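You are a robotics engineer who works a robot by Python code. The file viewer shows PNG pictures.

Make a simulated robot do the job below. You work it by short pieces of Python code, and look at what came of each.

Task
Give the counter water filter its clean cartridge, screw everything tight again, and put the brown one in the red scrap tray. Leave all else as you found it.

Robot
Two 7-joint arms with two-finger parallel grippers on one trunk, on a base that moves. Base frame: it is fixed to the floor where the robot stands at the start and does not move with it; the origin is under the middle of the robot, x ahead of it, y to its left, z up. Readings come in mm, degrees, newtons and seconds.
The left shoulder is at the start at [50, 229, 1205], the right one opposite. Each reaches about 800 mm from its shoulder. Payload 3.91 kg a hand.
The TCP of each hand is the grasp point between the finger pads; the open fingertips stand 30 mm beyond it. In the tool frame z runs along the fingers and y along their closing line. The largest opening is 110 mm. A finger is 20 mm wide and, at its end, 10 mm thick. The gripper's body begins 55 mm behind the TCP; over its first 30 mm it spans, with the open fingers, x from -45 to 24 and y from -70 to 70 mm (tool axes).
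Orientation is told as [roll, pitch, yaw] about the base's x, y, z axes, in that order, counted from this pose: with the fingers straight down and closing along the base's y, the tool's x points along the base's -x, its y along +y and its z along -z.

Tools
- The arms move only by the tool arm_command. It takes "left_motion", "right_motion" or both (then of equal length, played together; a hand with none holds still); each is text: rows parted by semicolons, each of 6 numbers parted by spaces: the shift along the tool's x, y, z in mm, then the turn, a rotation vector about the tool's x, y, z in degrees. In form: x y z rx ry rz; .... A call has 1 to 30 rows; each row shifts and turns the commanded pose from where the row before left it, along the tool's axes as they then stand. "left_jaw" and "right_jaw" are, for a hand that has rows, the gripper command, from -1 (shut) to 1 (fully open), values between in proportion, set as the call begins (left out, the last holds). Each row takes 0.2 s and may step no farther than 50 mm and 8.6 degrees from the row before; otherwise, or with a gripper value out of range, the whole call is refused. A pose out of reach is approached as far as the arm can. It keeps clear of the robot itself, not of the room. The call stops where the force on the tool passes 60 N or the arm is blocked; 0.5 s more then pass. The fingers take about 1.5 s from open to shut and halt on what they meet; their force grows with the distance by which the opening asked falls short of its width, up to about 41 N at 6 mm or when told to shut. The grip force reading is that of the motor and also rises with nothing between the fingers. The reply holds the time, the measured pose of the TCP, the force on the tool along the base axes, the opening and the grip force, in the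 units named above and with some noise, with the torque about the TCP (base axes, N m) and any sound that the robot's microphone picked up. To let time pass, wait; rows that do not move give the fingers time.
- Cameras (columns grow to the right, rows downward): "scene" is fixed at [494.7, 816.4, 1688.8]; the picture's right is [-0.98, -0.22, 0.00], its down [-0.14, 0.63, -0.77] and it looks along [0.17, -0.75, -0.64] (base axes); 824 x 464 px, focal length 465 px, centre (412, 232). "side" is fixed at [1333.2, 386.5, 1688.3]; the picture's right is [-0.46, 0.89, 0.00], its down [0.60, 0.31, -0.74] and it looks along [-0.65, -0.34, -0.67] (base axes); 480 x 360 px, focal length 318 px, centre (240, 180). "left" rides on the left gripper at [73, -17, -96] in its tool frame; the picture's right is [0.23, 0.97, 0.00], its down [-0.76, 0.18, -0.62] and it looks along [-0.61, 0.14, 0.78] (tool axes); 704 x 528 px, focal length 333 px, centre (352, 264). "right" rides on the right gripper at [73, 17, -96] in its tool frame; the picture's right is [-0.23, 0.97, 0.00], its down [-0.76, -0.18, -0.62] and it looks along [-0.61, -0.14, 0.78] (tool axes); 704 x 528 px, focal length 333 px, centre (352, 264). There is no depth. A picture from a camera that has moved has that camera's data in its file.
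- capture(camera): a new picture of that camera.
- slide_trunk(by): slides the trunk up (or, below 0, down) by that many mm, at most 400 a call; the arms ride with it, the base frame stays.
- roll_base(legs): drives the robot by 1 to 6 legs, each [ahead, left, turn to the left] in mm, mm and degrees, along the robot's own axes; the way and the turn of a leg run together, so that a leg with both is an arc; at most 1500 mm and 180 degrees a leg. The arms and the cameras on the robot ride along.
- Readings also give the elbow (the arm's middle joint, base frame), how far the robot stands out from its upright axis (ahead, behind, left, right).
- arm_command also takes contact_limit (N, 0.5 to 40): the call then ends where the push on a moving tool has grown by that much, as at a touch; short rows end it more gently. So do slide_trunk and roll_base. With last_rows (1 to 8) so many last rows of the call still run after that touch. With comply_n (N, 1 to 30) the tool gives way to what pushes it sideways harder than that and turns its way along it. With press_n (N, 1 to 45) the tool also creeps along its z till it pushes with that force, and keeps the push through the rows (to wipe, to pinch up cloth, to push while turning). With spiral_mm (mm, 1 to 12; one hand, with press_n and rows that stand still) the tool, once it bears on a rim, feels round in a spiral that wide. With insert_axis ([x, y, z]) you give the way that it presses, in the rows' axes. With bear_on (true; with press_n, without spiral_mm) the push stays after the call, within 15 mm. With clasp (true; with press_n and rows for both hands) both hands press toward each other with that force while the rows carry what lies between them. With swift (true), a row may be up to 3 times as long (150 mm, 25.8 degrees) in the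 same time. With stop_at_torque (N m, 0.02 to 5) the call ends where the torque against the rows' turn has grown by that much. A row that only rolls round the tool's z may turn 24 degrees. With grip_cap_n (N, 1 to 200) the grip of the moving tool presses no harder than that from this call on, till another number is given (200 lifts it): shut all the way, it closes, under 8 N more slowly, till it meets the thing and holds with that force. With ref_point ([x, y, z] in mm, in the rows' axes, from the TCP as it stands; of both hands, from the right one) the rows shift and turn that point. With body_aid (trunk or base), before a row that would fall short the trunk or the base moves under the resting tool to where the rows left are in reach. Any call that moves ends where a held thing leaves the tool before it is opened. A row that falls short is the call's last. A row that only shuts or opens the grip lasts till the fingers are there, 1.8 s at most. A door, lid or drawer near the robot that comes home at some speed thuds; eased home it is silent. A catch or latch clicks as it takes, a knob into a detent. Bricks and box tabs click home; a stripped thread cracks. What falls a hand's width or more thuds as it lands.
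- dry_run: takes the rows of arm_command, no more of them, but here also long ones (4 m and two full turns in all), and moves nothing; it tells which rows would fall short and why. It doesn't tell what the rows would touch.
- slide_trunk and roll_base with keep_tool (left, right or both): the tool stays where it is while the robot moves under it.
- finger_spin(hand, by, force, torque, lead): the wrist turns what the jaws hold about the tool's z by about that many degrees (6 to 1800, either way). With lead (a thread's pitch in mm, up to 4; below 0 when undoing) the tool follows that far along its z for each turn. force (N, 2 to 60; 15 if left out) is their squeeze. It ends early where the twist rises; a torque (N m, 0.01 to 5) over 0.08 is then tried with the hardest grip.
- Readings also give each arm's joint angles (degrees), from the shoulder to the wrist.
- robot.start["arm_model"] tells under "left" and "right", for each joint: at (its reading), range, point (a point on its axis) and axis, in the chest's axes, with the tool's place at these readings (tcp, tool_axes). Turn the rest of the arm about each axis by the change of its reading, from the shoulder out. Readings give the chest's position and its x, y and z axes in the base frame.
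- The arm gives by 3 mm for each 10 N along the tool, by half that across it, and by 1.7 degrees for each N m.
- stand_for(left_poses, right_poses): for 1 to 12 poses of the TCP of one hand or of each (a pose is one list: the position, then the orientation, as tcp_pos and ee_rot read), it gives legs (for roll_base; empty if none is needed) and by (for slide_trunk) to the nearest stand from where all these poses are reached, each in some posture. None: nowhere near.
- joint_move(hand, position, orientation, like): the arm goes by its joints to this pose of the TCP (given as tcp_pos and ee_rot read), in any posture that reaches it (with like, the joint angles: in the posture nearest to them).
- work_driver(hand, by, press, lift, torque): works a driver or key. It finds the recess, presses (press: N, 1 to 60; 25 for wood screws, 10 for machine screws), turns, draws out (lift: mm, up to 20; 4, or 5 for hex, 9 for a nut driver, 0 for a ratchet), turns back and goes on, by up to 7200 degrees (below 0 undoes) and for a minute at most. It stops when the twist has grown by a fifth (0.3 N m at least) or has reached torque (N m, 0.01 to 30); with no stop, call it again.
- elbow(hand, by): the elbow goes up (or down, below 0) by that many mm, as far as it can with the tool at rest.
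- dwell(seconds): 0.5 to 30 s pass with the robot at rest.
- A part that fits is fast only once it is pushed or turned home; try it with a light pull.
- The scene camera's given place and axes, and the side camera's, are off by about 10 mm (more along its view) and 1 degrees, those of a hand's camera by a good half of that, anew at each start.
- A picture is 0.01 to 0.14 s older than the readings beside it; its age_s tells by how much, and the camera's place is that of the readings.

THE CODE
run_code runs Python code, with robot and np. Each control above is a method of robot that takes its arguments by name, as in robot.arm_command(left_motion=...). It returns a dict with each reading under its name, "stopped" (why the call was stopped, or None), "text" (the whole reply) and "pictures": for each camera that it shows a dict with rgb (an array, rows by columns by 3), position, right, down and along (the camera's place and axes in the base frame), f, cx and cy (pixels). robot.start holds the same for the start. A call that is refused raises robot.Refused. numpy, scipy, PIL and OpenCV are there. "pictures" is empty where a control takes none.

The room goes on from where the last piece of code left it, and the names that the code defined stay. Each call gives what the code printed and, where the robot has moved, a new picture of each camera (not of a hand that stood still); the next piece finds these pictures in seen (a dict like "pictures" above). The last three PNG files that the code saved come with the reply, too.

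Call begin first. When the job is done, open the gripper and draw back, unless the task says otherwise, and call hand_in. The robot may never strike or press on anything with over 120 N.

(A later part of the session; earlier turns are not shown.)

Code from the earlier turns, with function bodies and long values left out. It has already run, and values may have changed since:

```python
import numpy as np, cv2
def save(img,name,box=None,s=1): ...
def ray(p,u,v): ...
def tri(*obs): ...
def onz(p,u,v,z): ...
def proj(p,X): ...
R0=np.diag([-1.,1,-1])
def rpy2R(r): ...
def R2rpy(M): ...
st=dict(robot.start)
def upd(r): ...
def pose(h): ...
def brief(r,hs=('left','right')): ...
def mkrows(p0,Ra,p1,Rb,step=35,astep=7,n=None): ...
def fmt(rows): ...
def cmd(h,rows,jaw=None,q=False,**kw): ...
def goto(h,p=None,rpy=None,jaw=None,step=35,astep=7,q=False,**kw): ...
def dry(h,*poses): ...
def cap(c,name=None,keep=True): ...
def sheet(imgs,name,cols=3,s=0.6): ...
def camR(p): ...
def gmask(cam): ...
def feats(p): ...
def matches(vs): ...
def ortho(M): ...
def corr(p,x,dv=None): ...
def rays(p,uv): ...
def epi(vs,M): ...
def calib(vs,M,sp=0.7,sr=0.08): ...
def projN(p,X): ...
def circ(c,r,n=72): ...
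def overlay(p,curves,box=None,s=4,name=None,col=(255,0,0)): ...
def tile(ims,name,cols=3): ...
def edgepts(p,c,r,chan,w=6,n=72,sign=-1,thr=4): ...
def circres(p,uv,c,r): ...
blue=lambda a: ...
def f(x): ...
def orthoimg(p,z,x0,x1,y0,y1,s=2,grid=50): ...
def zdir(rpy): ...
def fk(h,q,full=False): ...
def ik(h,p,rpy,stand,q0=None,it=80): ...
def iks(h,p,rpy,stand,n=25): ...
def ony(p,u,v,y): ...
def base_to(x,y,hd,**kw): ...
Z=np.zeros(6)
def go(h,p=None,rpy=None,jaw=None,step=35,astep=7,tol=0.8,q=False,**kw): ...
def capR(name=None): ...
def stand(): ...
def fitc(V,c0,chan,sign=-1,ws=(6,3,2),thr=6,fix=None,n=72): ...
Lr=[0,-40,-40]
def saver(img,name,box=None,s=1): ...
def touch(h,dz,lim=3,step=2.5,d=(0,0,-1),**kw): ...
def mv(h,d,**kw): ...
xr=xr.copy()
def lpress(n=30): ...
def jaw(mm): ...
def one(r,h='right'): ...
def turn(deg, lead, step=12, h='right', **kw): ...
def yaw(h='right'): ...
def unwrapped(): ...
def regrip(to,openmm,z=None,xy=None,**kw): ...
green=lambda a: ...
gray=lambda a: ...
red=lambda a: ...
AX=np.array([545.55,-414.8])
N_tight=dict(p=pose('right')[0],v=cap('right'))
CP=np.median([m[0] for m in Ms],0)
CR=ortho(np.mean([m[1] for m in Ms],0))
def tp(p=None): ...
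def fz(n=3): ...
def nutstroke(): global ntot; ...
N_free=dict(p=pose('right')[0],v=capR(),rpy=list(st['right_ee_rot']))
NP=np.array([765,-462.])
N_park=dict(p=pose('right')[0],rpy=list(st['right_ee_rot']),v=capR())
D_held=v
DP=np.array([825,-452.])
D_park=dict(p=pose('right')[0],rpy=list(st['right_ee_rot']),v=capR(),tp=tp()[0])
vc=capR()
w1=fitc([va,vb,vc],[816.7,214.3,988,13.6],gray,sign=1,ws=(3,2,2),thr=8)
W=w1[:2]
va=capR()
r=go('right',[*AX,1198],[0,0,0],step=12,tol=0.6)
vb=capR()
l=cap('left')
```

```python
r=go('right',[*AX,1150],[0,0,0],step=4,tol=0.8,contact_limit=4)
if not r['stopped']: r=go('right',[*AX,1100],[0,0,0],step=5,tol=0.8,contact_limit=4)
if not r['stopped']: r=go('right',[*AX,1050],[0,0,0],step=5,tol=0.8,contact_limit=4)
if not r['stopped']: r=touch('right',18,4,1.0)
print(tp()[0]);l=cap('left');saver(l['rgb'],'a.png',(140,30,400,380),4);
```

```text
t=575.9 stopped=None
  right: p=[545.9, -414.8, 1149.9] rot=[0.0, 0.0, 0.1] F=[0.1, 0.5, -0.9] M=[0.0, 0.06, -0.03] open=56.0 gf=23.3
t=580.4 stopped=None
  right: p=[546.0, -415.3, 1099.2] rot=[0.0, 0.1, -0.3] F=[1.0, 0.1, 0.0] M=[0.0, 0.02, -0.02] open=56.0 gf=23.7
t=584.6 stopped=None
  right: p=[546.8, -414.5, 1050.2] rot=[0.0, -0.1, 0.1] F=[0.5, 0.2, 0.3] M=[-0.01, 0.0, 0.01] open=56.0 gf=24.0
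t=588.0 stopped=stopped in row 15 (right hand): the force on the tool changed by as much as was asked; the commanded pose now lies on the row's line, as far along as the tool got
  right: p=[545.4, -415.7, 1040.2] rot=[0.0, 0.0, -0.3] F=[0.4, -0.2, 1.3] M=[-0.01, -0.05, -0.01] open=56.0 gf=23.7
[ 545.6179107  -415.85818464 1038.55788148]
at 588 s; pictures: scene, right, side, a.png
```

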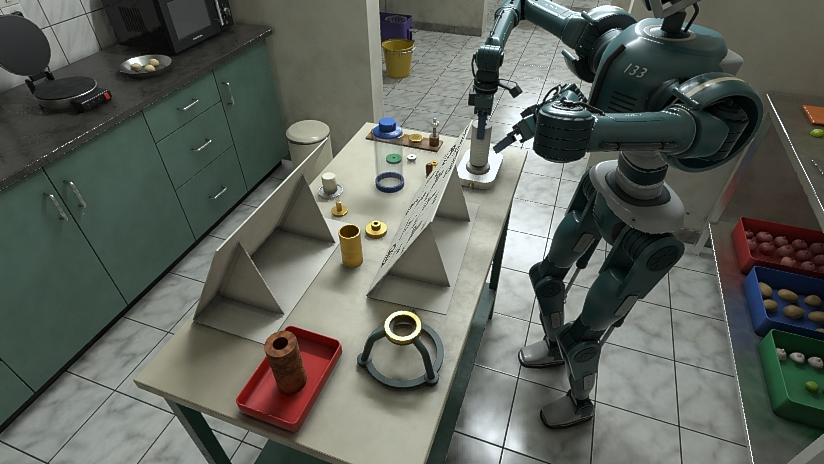

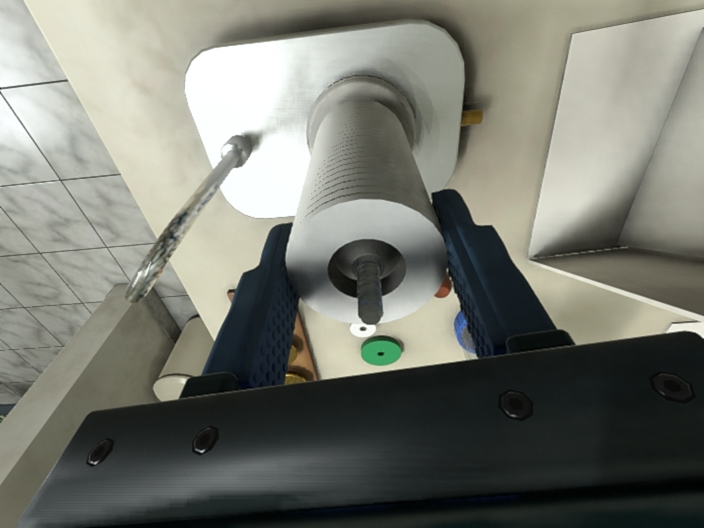

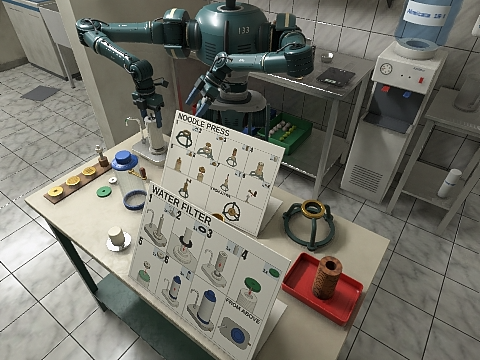

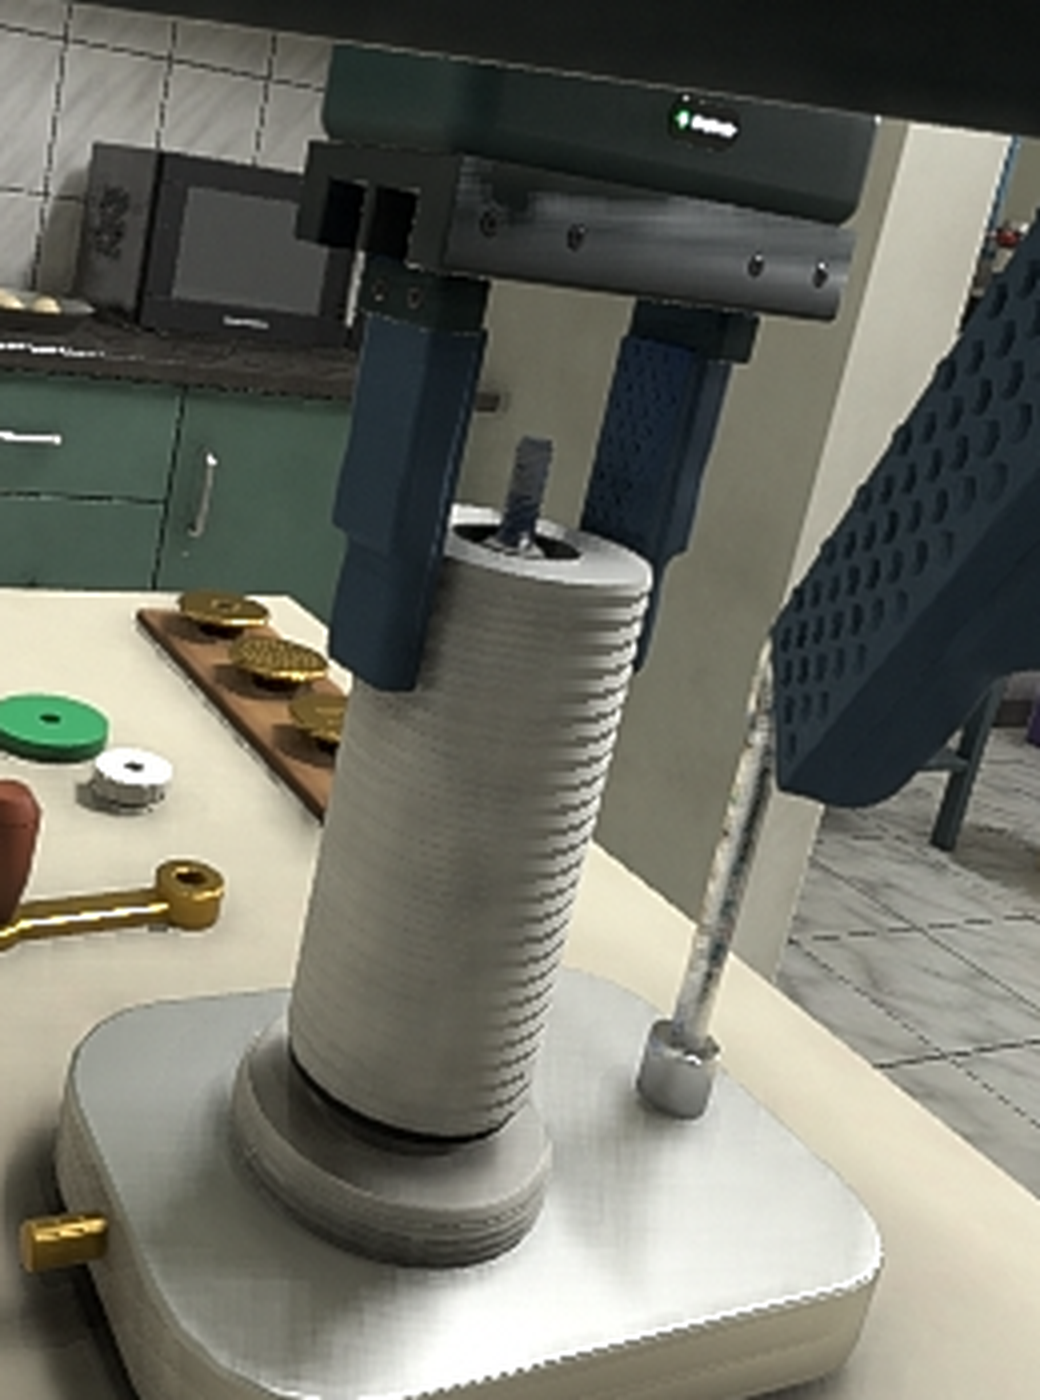

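```python
r=mv('right',[0,0,-2.5]);print(tp()[0]);r=mv('right',[0,0,2.0])
r=cmd('right',[Z],jaw=jaw(74),q=True)
r=go('right',[*AX,1115],[0,0,0],step=8,contact_limit=4,tol=1.5);v=capR();save(v['rgb'],'a.png',(270,80,460,270),5)
fitc([v],[*AX,1041.3,13.7],gray,sign=1,fix=[2],ws=(4,2))
r=go('right',[690,-450,1135],[0,0,0],step=25,tol=3,q=True)
r=go('right',[*DP,1070],[0,0,0],step=20,tol=2,jaw=jaw(68),q=True)
r=go('right',[*DP,930],[0,0,0],step=10,contact_limit=5,tol=1);v=capR()
dz=D_park['tp'][2]-30+7.5
dh=fitc([v],[824.6,-452.2,869.3,26],lambda a:a[...,1]-a[...,0],fix=[2],ws=(4,2))
dh2=fitc([v],[*dh[:2],869.3,4.6],lambda a:a[...,1]-a[...,0],sign=1,fix=[2],ws=(3,2),n=36)
overlay(v,[circ(dh[:3],dh[3]),circ(dh2[:3],dh2[3],24)],s=6,name='b.png');print(r['right_joint angles'])
```

```text
t=588.5 stopped=None
  right: p=[545.3, -415.6, 1040.1] rot=[-0.1, 0.0, -0.3] F=[0.0, 0.1, 5.6] M=[-0.02, -0.01, -0.01] open=56.0 gf=24.0
[ 545.45583733 -415.81973567 1038.47378987]
t=589.1 stopped=None
  right: p=[545.4, -415.6, 1040.2] rot=[-0.1, 0.0, -0.3] F=[0.0, -0.4, -0.5] M=[0.0, -0.06, -0.03] open=56.0 gf=24.1
t=593.5 stopped=None
  right: p=[545.5, -413.6, 1114.7] rot=[0.0, -0.2, 0.2] F=[0.3, 0.1, -0.1] M=[-0.01, 0.01, -0.01] open=74.3 gf=0.1
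fit [ 545.05 -415.7  1041.3    13.62] med 0.04 [68]
t=607.6 stopped=None
  right: p=[823.9, -453.1, 930.3] rot=[-0.3, -0.3, 0.0] F=[0.0, 0.4, -0.1] M=[0.01, 0.0, -0.02] open=67.6 gf=0.0
fit [ 823.17 -452.61  869.3    25.95] med 0.06 [72]
fit [ 823.35 -452.69  869.3     4.61] med 0.06 [36]
[83.7, 41.6, -111.8, 50.9, 102.9, -66.9, 28.5]
at 608 s; pictures: scene, right, side, a.png, b.png
```

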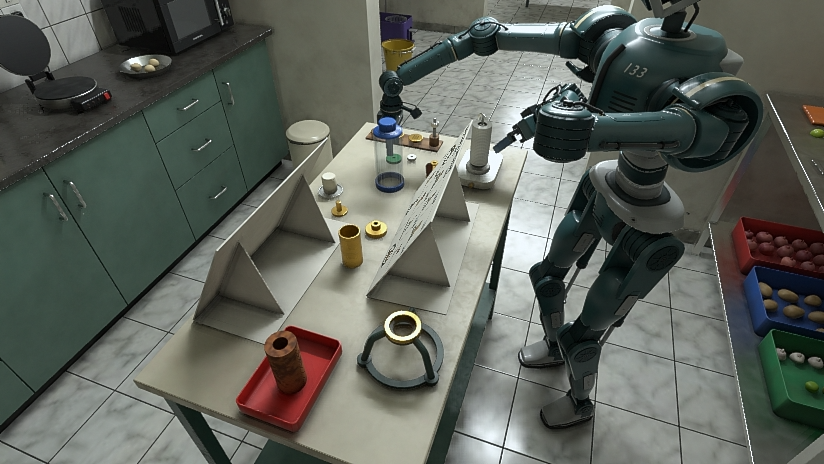

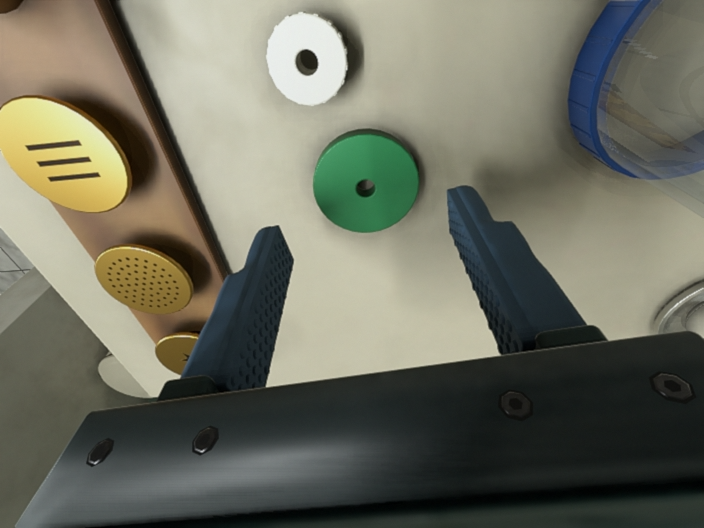

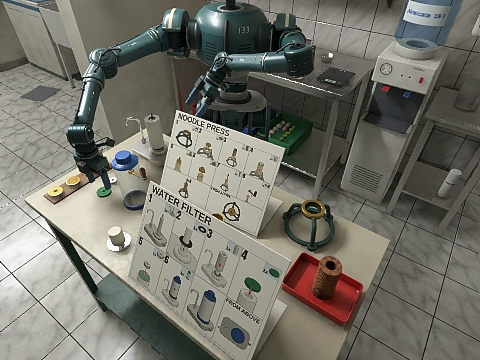

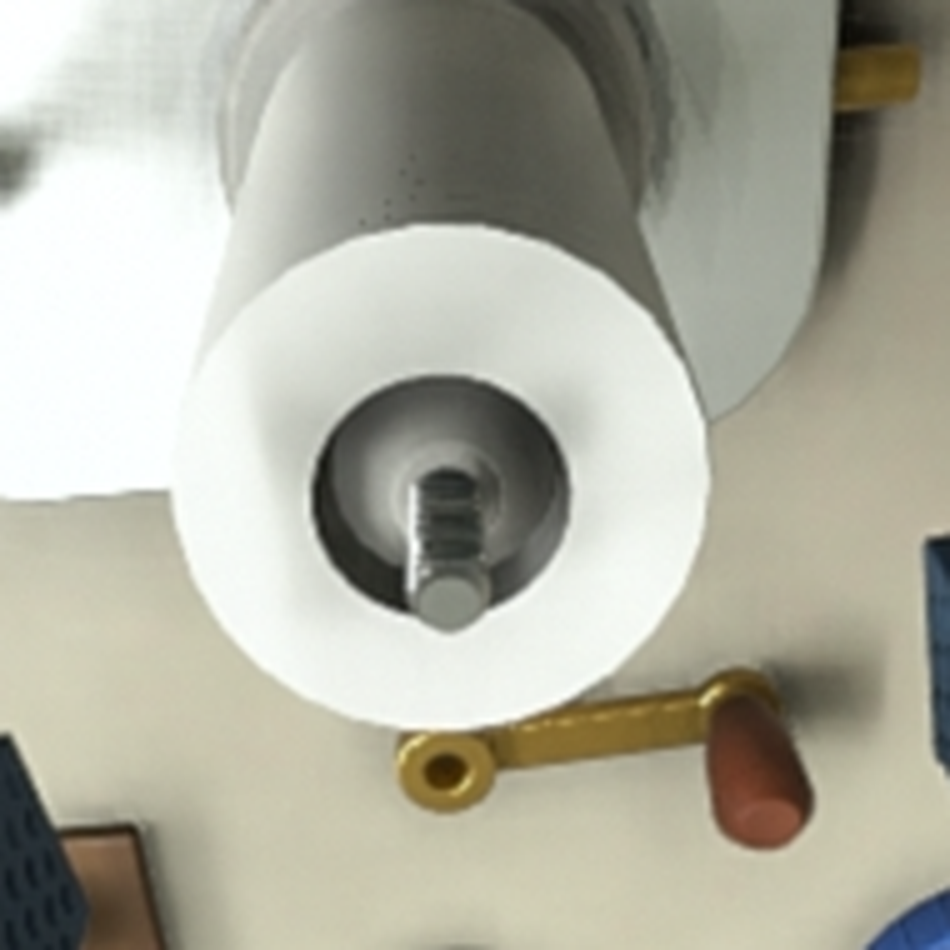

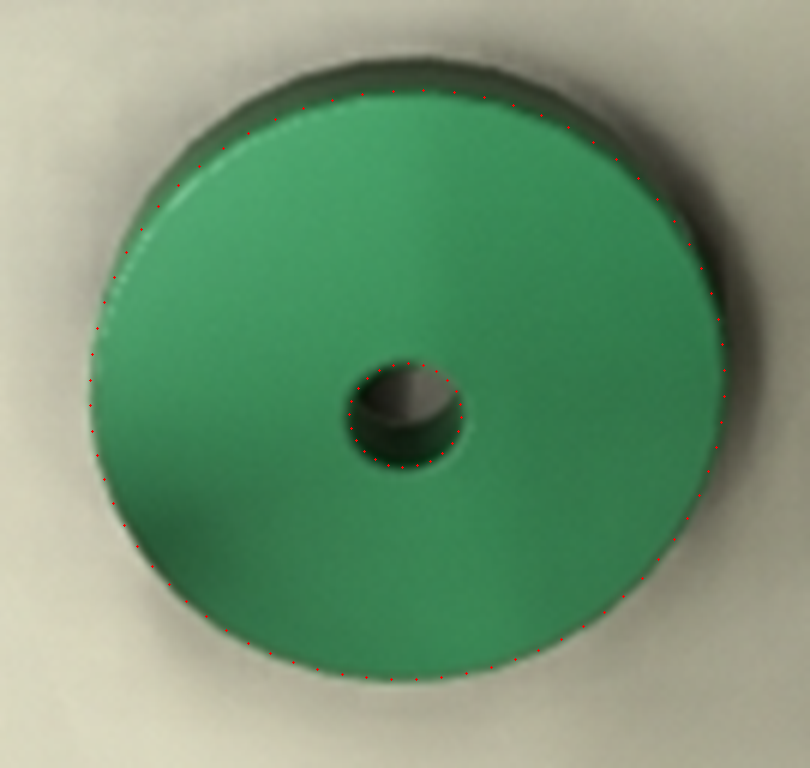

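```python
r=go('right',[824.2,-452.5,893.0],[0,0,0],step=4,tol=0.5,contact_limit=4);print(tp()[0])
r=cmd('right',[Z],jaw=-1,q=True,grip_cap_n=22);r=cmd('right',[Z]*3,q=True);one(r)
def intool(v):
    # the same picture, with the camera posed in a frame that rides with the tool (z up, origin at the TCP)
    q=dict(v);Rc=R0@CR;q.update(position=R0@CP,right=Rc[:,0],down=Rc[:,1],along=Rc[:,2]);return corr(q,xr)
gr=lambda a:a[...,1]-a[...,0]
if 47<r['right_opening']<53:
    r=go('right',[*DP,960],[0,0,0],step=8,tol=3);v=capR()
    for w in (D_held,D_park['v'],v):
        o=fitc([intool(w)],[0,0,-22,26],gr,fix=[3],ws=(4,2,2));fitc([intool(w)],[*o[:3],4.6],gr,sign=1,fix=[2],ws=(3,2),n=36)
    tile([overlay(intool(w),[circ(o[:3],26)],s=5) for w in(D_held,v)],'a.png',2)
```

```text
t=611.8 stopped=None
  right: p=[824.1, -452.5, 891.5] rot=[-0.4, -0.2, 0.1] F=[0.0, 0.7, 0.4] M=[-0.03, 0.03, 0.04] open=67.6 gf=0.1
[ 823.83355879 -452.08581784  892.02646598]
p=[824.2, -452.5, 891.6] rot=[-0.4, -0.2, 0.0] F=[1.1, -0.3, -0.1] M=[-0.01, 0.01, 0.01] o=51.0 LF=[-0.5, 0.4, 0.1]   []
t=616.3 stopped=None
  right: p=[824.6, -451.0, 959.5] rot=[0.1, -0.2, -0.1] F=[0.5, 0.5, 0.0] M=[-0.03, 0.03, 0.03] open=51.0 gf=19.2
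fit [ -0.38  -0.67 -22.41  26.  ] med 0.06 [62]
fit [ -0.26  -0.54 -22.41   4.74] med 0.04 [36]
fit [ -0.51  -0.53 -22.17  26.  ] med 0.03 [62]
fit [ -0.32  -0.48 -22.17   4.68] med 0.04 [36]
fit [ -0.68  -0.64 -22.52  26.  ] med 0.07 [64]
fit [ -0.58  -0.55 -22.52   4.85] med 0.04 [36]
at 616 s; pictures: scene, right, side, a.png
```

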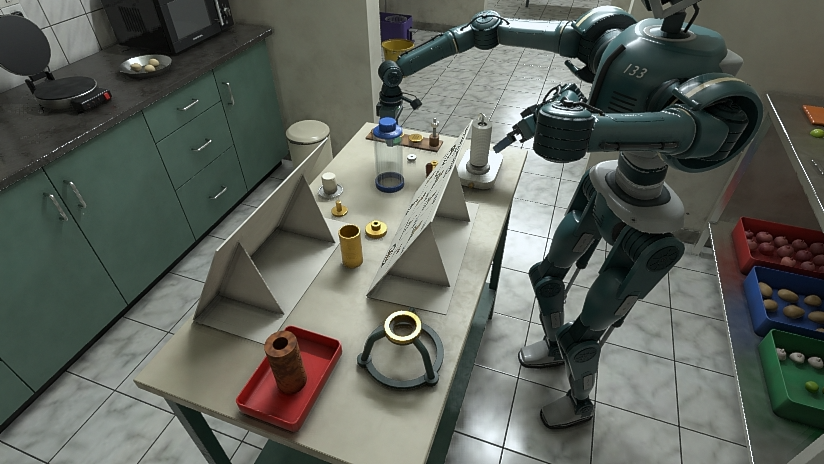

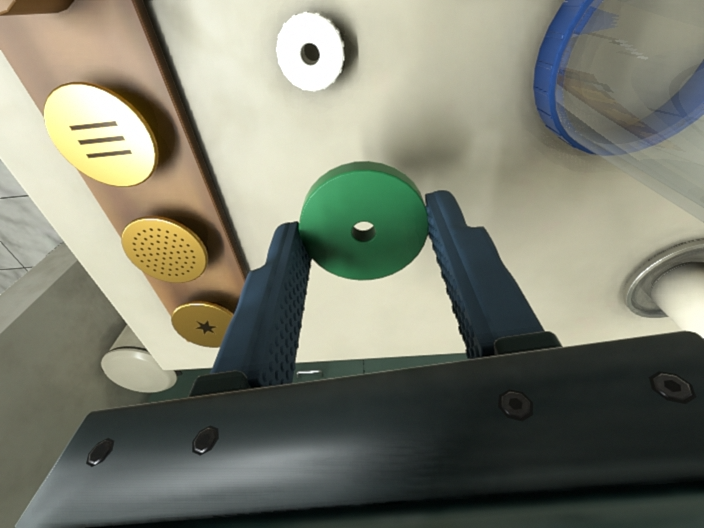

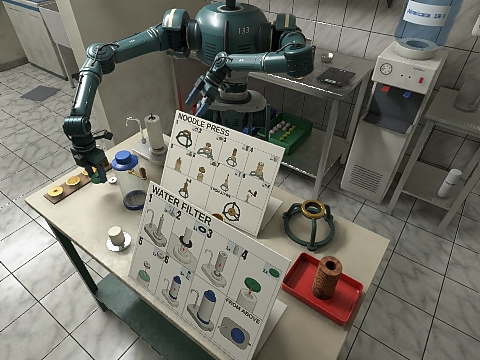

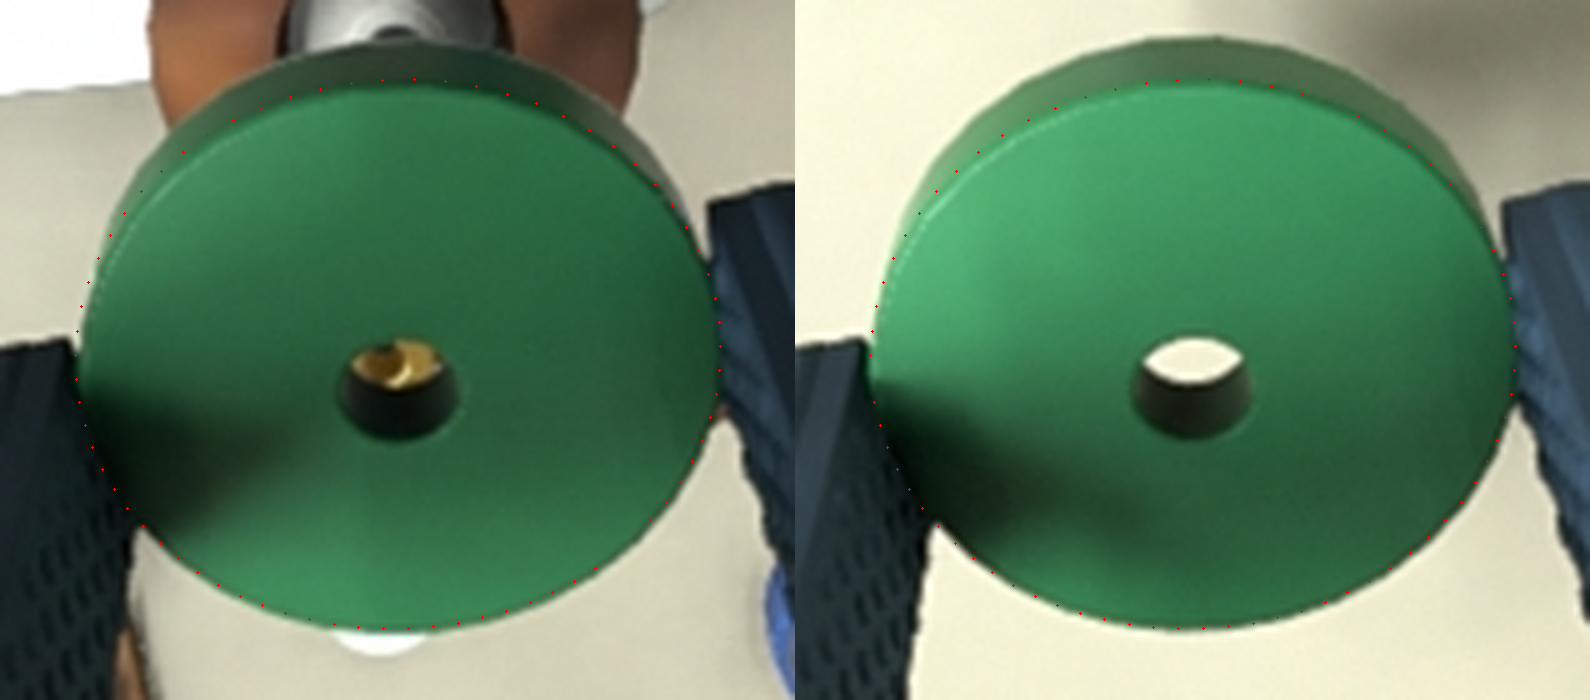

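```python
def est():
    return (pose('right')[0]+tp()[0])/2
def fine(p,rpy,n=3,tol=0.45,**kw):
    p=np.array(p,float)
    for k in range(n):
        e=p-est()
        if np.linalg.norm(e[:2])<tol and abs(e[2])<1.2: break
        p0,Ra=pose('right');cmd('right',mkrows(p0,Ra,p0+e*0.85,rpy2R(rpy))+[Z,Z],q=True,**kw)
    print('fine',est().round(2),st['right_ee_rot'])
r=go('right',[*DP,1090],[0,0,0],step=15,tol=3,q=True)
r=go('right',[690,-450,1135],[0,0,0],step=25,tol=3,q=True)
T=AX+[0.5,0.5]
r=go('right',[*T,1130],[0,0,0],step=20,tol=1.5,q=True)
r=go('right',[*T,1098],[0,0,0],step=6,tol=1.5,contact_limit=3)
fine([*T,1098],[0,0,0])
l=cap('left');saver(l['rgb'],'a.png',(210,220,330,340),8);
```

```text
t=628.6 stopped=None
  right: p=[546.1, -414.7, 1098.7] rot=[-0.2, -0.1, 0.6] F=[-0.2, 0.4, 0.1] M=[0.0, 0.03, 0.02] open=51.0 gf=19.3
fine [ 545.72 -414.31 1098.12] [-0.3, -0.1, -0.1]
at 631 s; pictures: scene, right, side, a.png
```

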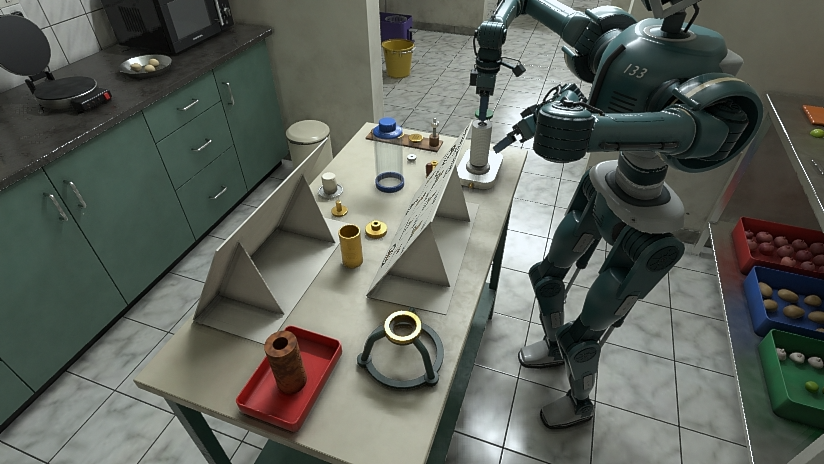

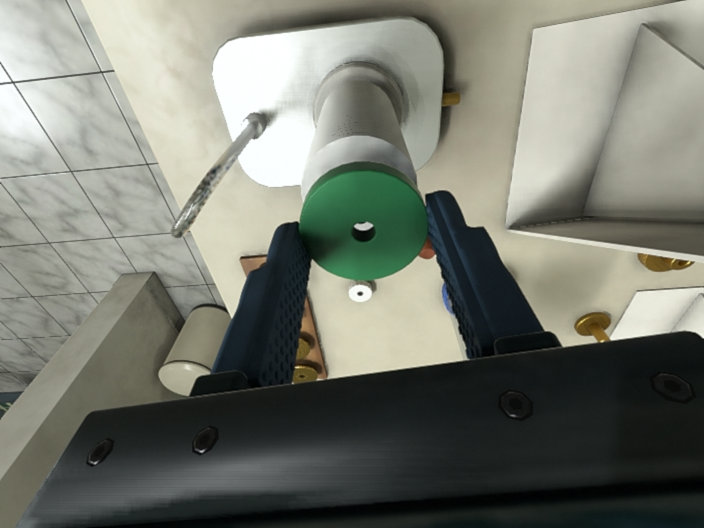

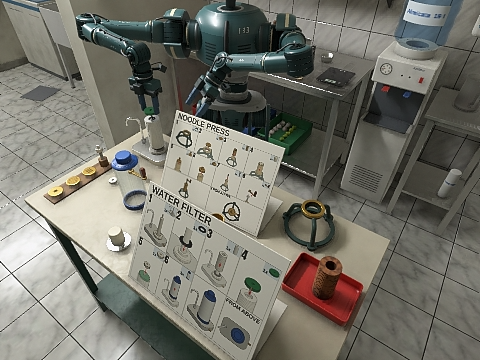

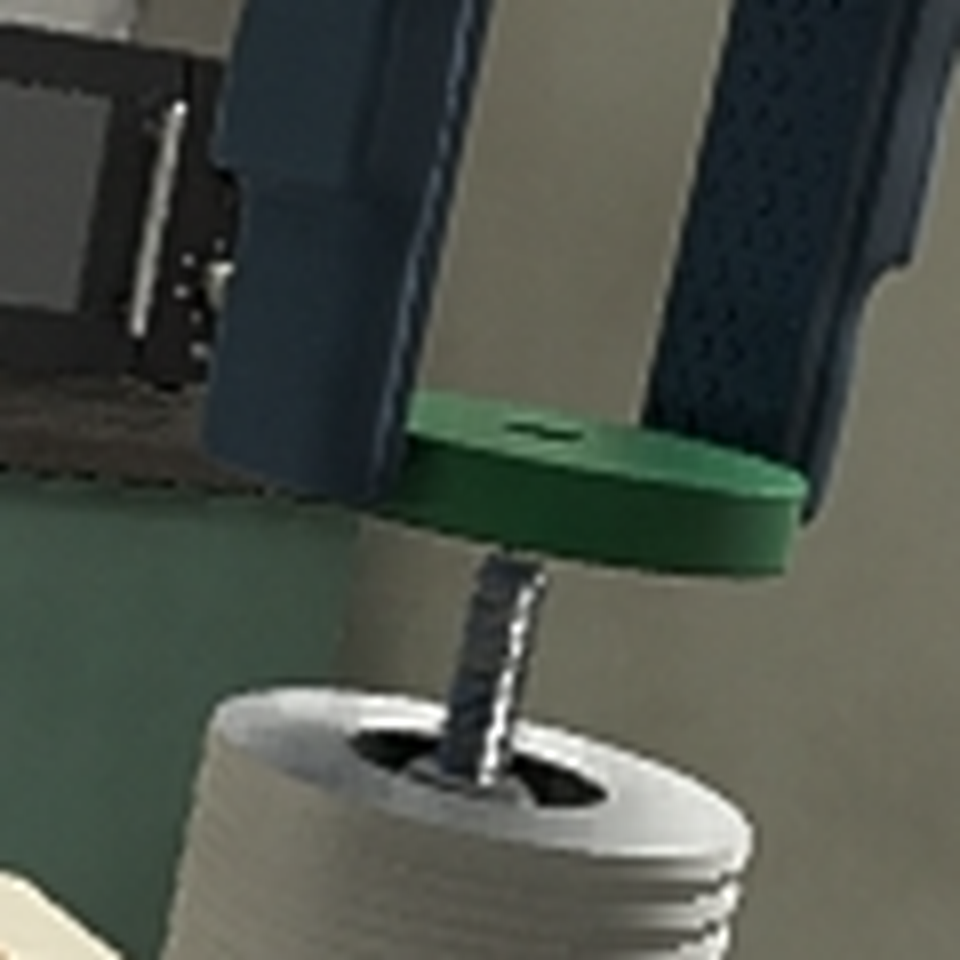

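```python
r=touch('right',14,2.5,0.8)
if not r['stopped']: r=touch('right',18,3,0.8)
print(est());l=cap('left');saver(l['rgb'],'a.png',(210,200,330,320),8);
```

```text
t=634.5 stopped=stopped in row 16 (right hand): the force on the tool changed by as much as was asked; the commanded pose now lies on the row's line, as far along as the tool got
  right: p=[546.6, -413.5, 1085.9] rot=[-0.3, 0.0, -0.1] F=[0.2, -1.4, 0.2] M=[-0.02, -0.03, 0.01] open=51.0 gf=19.5
[ 547.05184593 -413.51578437 1085.60580553]
at 634 s; pictures: scene, right, side, a.png
```

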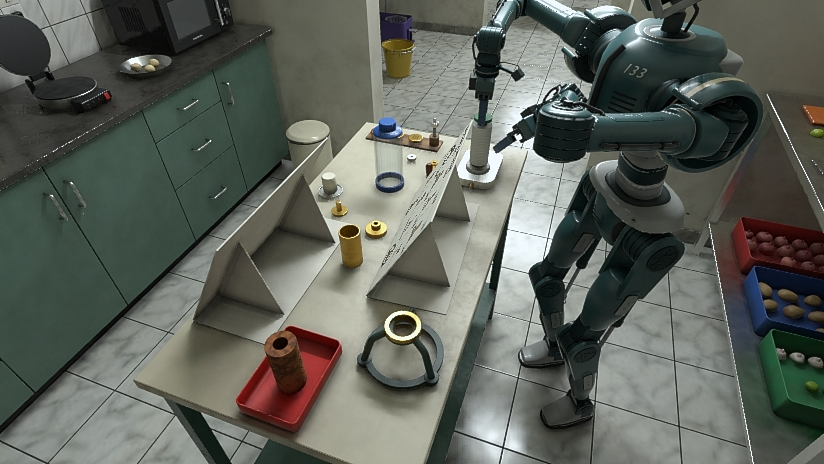

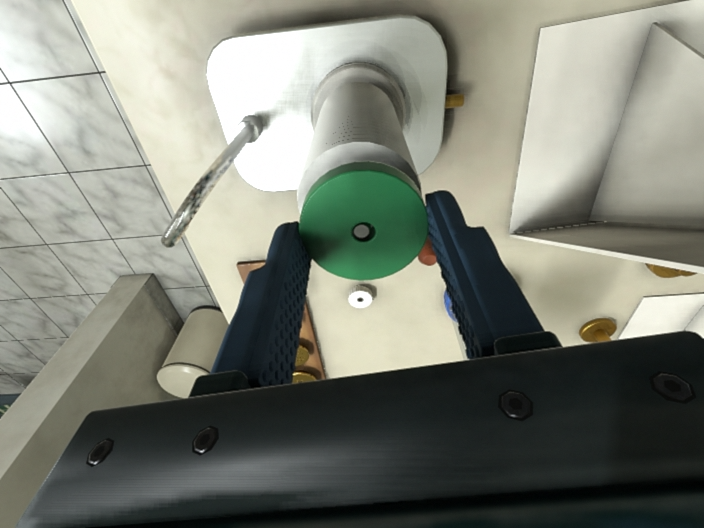

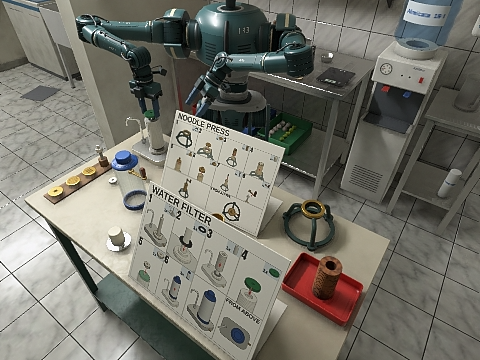

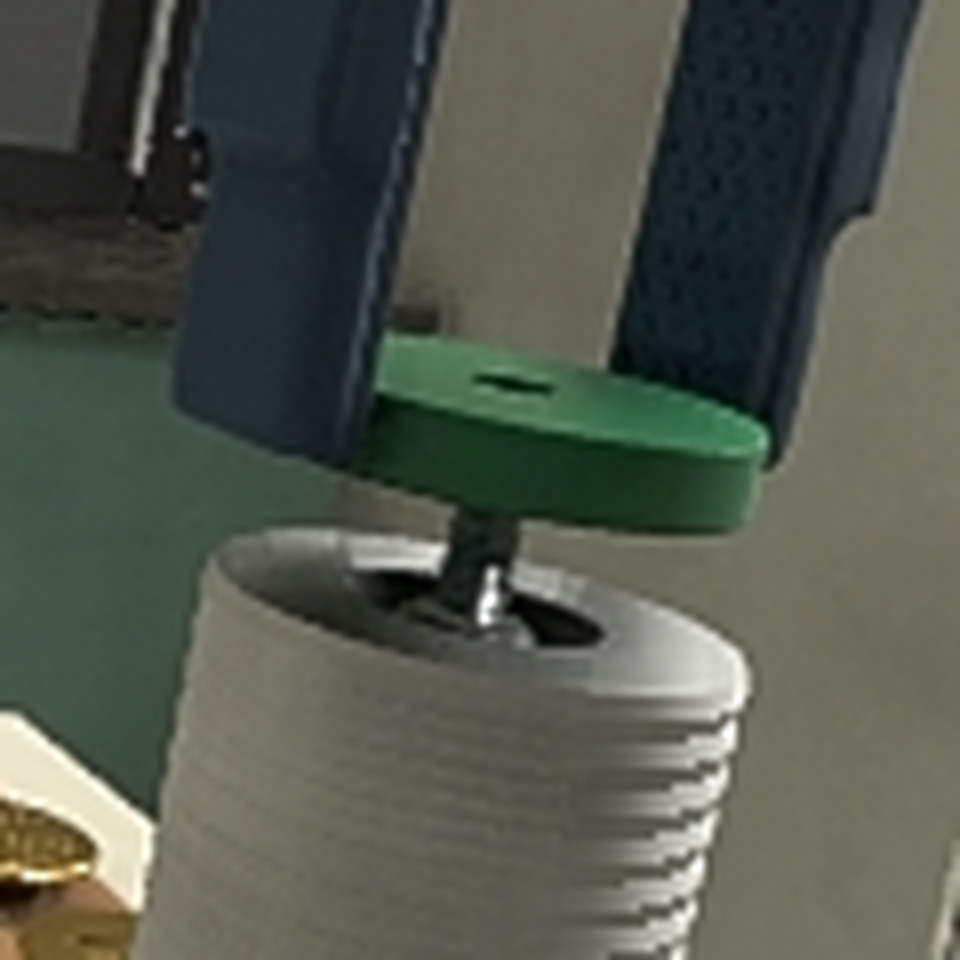

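```python
r=mv('right',[-0.5,-0.9,0])
r=touch('right',19,4.5,0.8)
print(est());l=cap('left');saver(l['rgb'],'a.png',(210,200,330,320),8);
```

```text
t=635.0 stopped=None
  right: p=[546.1, -413.9, 1085.9] rot=[-0.3, -0.1, -0.1] F=[0.3, -0.2, -0.1] M=[-0.01, -0.01, 0.0] open=51.0 gf=19.6
t=640.4 stopped=stopped in row 24 (right hand): the force on the tool changed by as much as was asked; the commanded pose now lies on the row's line, as far along as the tool got
  right: p=[546.8, -413.7, 1070.9] rot=[-0.3, -0.1, -0.1] F=[-0.6, -1.3, 0.5] M=[-0.01, 0.0, -0.03] open=51.0 gf=19.3
[ 546.76764884 -413.89819207 1070.67056309]
at 640 s; pictures: scene, right, side, a.png
```

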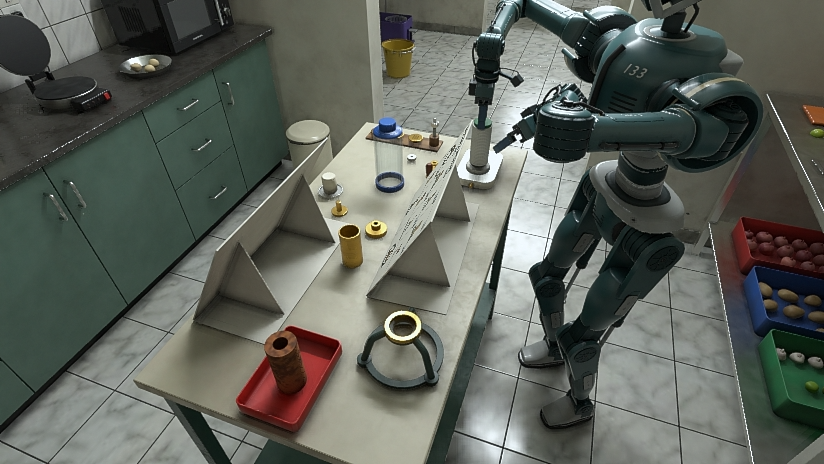

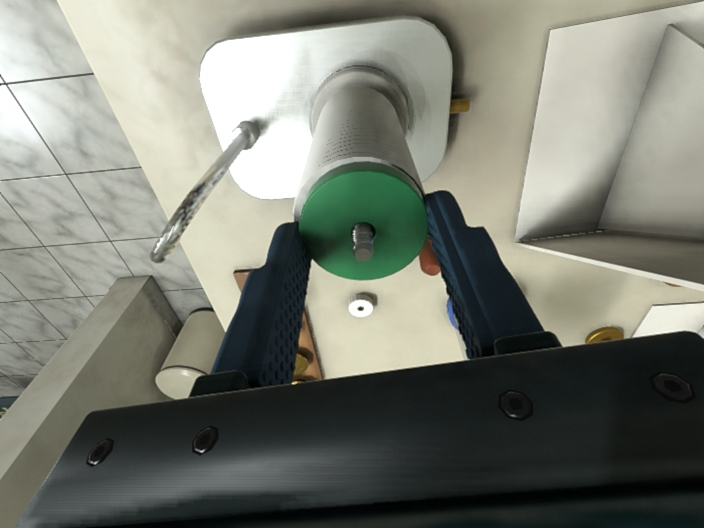

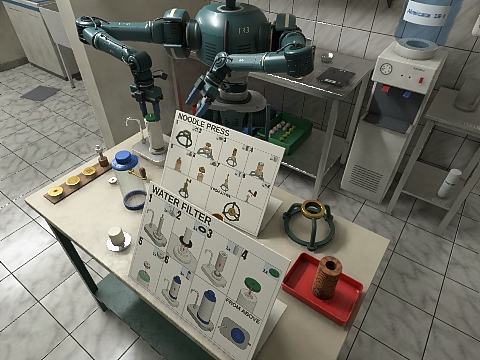

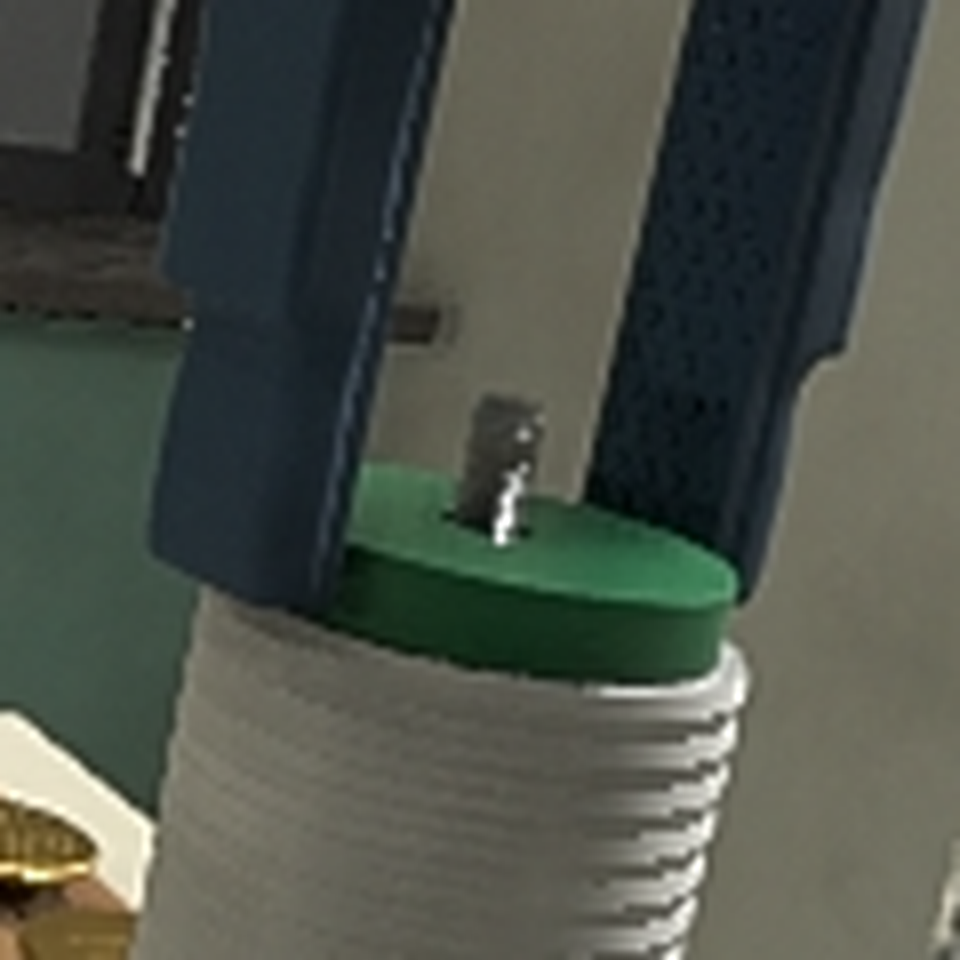

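```python
r=mv('right',[-0.4,-0.6,0],q=True)
r=cmd('right',[Z],jaw=jaw(68),q=True)
r=go('right',[*AX,1115],[0,0,0],step=8,contact_limit=4,tol=1.5);vs_=capR()
fitc([vs_],[*AX,1049.3,26],gr,fix=[2],ws=(4,2))
r=go('right',[690,-460,1135],[0,0,0],step=25,tol=3,q=True)
r=go('right',[*NP,1070],[0,0,0],step=20,tol=2,jaw=jaw(48),q=True)
r=go('right',[764.5,-463,930],[0,0,0],step=10,contact_limit=5,tol=1);v=capR()
nh=fitc([v],[764.5,-463,875.5,4.25],red,sign=1,fix=[2],ws=(5,2),n=36)
no=fitc([v],[*nh[:2],875.5,15],red,sign=-1,fix=[2],ws=(3,2))
overlay(v,[circ(no[:3],no[3]),circ(nh[:3],nh[3],24)],s=8,name='b.png')
for w in (N_tight['v'],N_free['v'],N_park['v']): fitc([intool(w) if w is N_tight['v'] else intool(w)],[0,0,-19,4.25],red,sign=1,fix=[2],ws=(5,2),n=36)
print(N_park['p'])
```

```text
t=645.4 stopped=None
  right: p=[543.9, -414.6, 1116.2] rot=[-0.2, -0.2, 0.0] F=[-0.3, -0.2, -0.7] M=[-0.02, 0.0, -0.03] open=67.5 gf=0.1
fit [ 543.82 -415.29 1049.3    25.66] med 0.09 [72]
t=656.6 stopped=None
  right: p=[764.1, -462.9, 930.2] rot=[-0.1, 0.0, 0.0] F=[0.3, 0.1, 0.2] M=[-0.02, 0.0, 0.0] open=48.4 gf=0.1
fit [ 764.99 -462.32  875.5     4.24] med 0.04 [36]
fit [ 764.72 -462.27  875.5    14.76] med 0.1 [56]
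fit [  1.91  -0.54 -19.     4.52] med 0.04 [36]
fit [  0.85  -0.46 -19.     4.27] med 0.04 [36]
fit [  0.83  -0.53 -19.     4.34] med 0.04 [31]
[ 765.1 -462.8  894.2]
at 657 s; pictures: scene, right, side, b.png
```

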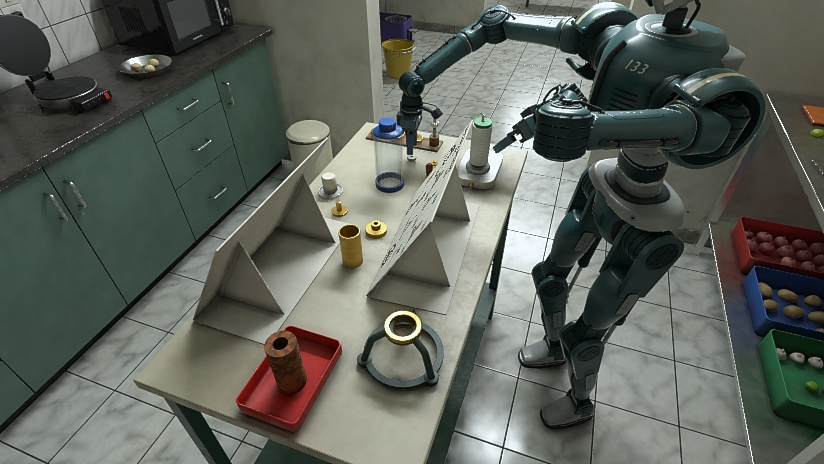

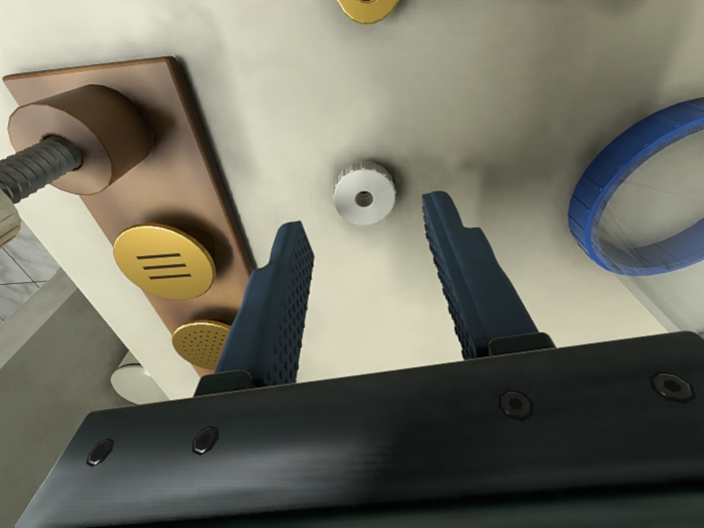

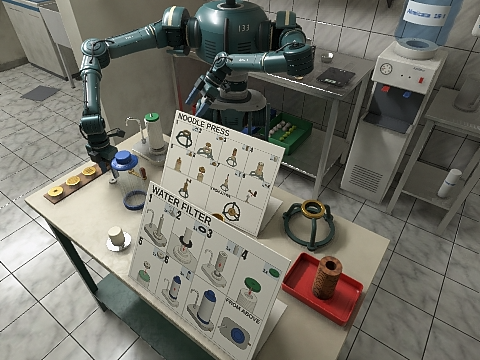

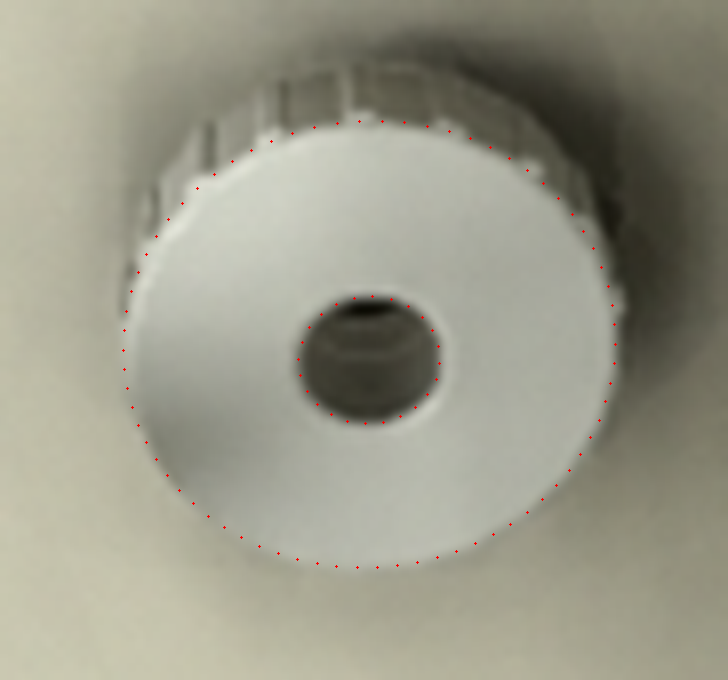

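```python
r=go('right',[764.8,-462.3,894.3],[0,0,0],step=4,tol=0.6,contact_limit=4);fine([764.8,-462.3,894.3],[0,0,0])
r=cmd('right',[Z],jaw=-1,q=True,grip_cap_n=25);r=cmd('right',[Z]*3,q=True);one(r)
if 25<r['right_opening']<32:
    r=go('right',[*NP,960],[0,0,0],step=8,tol=3)
    r=go('right',[*NP,1090],[0,0,0],step=15,tol=3,q=True)
    r=go('right',[690,-455,1135],[0,0,0],step=25,tol=3,q=True)
    r=go('right',[*AX,1130],[0,0,0],step=20,tol=1.5,q=True);v=capR()
    ims=[]
    for w in (N_free['v'],N_park['v'],v):
        o=fitc([intool(w)],[.8,-.5,-19,4.25],red,sign=1,fix=[2],ws=(4,2),n=36)
        ims.append(overlay(intool(w),[circ(o[:3],4.25,24),circ(o[:3],15)],box=(320,180,410,280),s=5))
    tile(ims,'a.png',3);nin=o
```

```text
t=660.6 stopped=None
  right: p=[764.9, -462.3, 893.8] rot=[-0.1, 0.0, 0.0] F=[-0.2, 0.1, -0.7] M=[0.04, -0.01, -0.02] open=48.4 gf=0.0
fine [ 764.81 -462.23  893.88] [-0.1, 0.0, 0.0]
p=[764.8, -462.9, 893.7] rot=[0.0, -0.1, 0.1] F=[-0.7, -0.4, 0.4] M=[-0.04, 0.01, 0.05] o=27.9 LF=[0.1, -0.8, -0.9]   []
t=664.9 stopped=None
  right: p=[766.4, -460.6, 961.4] rot=[0.0, -0.1, 0.1] F=[-0.2, -0.6, -0.3] M=[0.0, 0.01, -0.02] open=27.9 gf=23.9
fit [  0.85  -0.46 -19.     4.27] med 0.04 [36]
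fit [  0.83  -0.53 -19.     4.35] med 0.05 [31]
fit [  1.67  -0.6  -19.     4.3 ] med 0.04 [36]
at 673 s; pictures: scene, right, side, a.png
```

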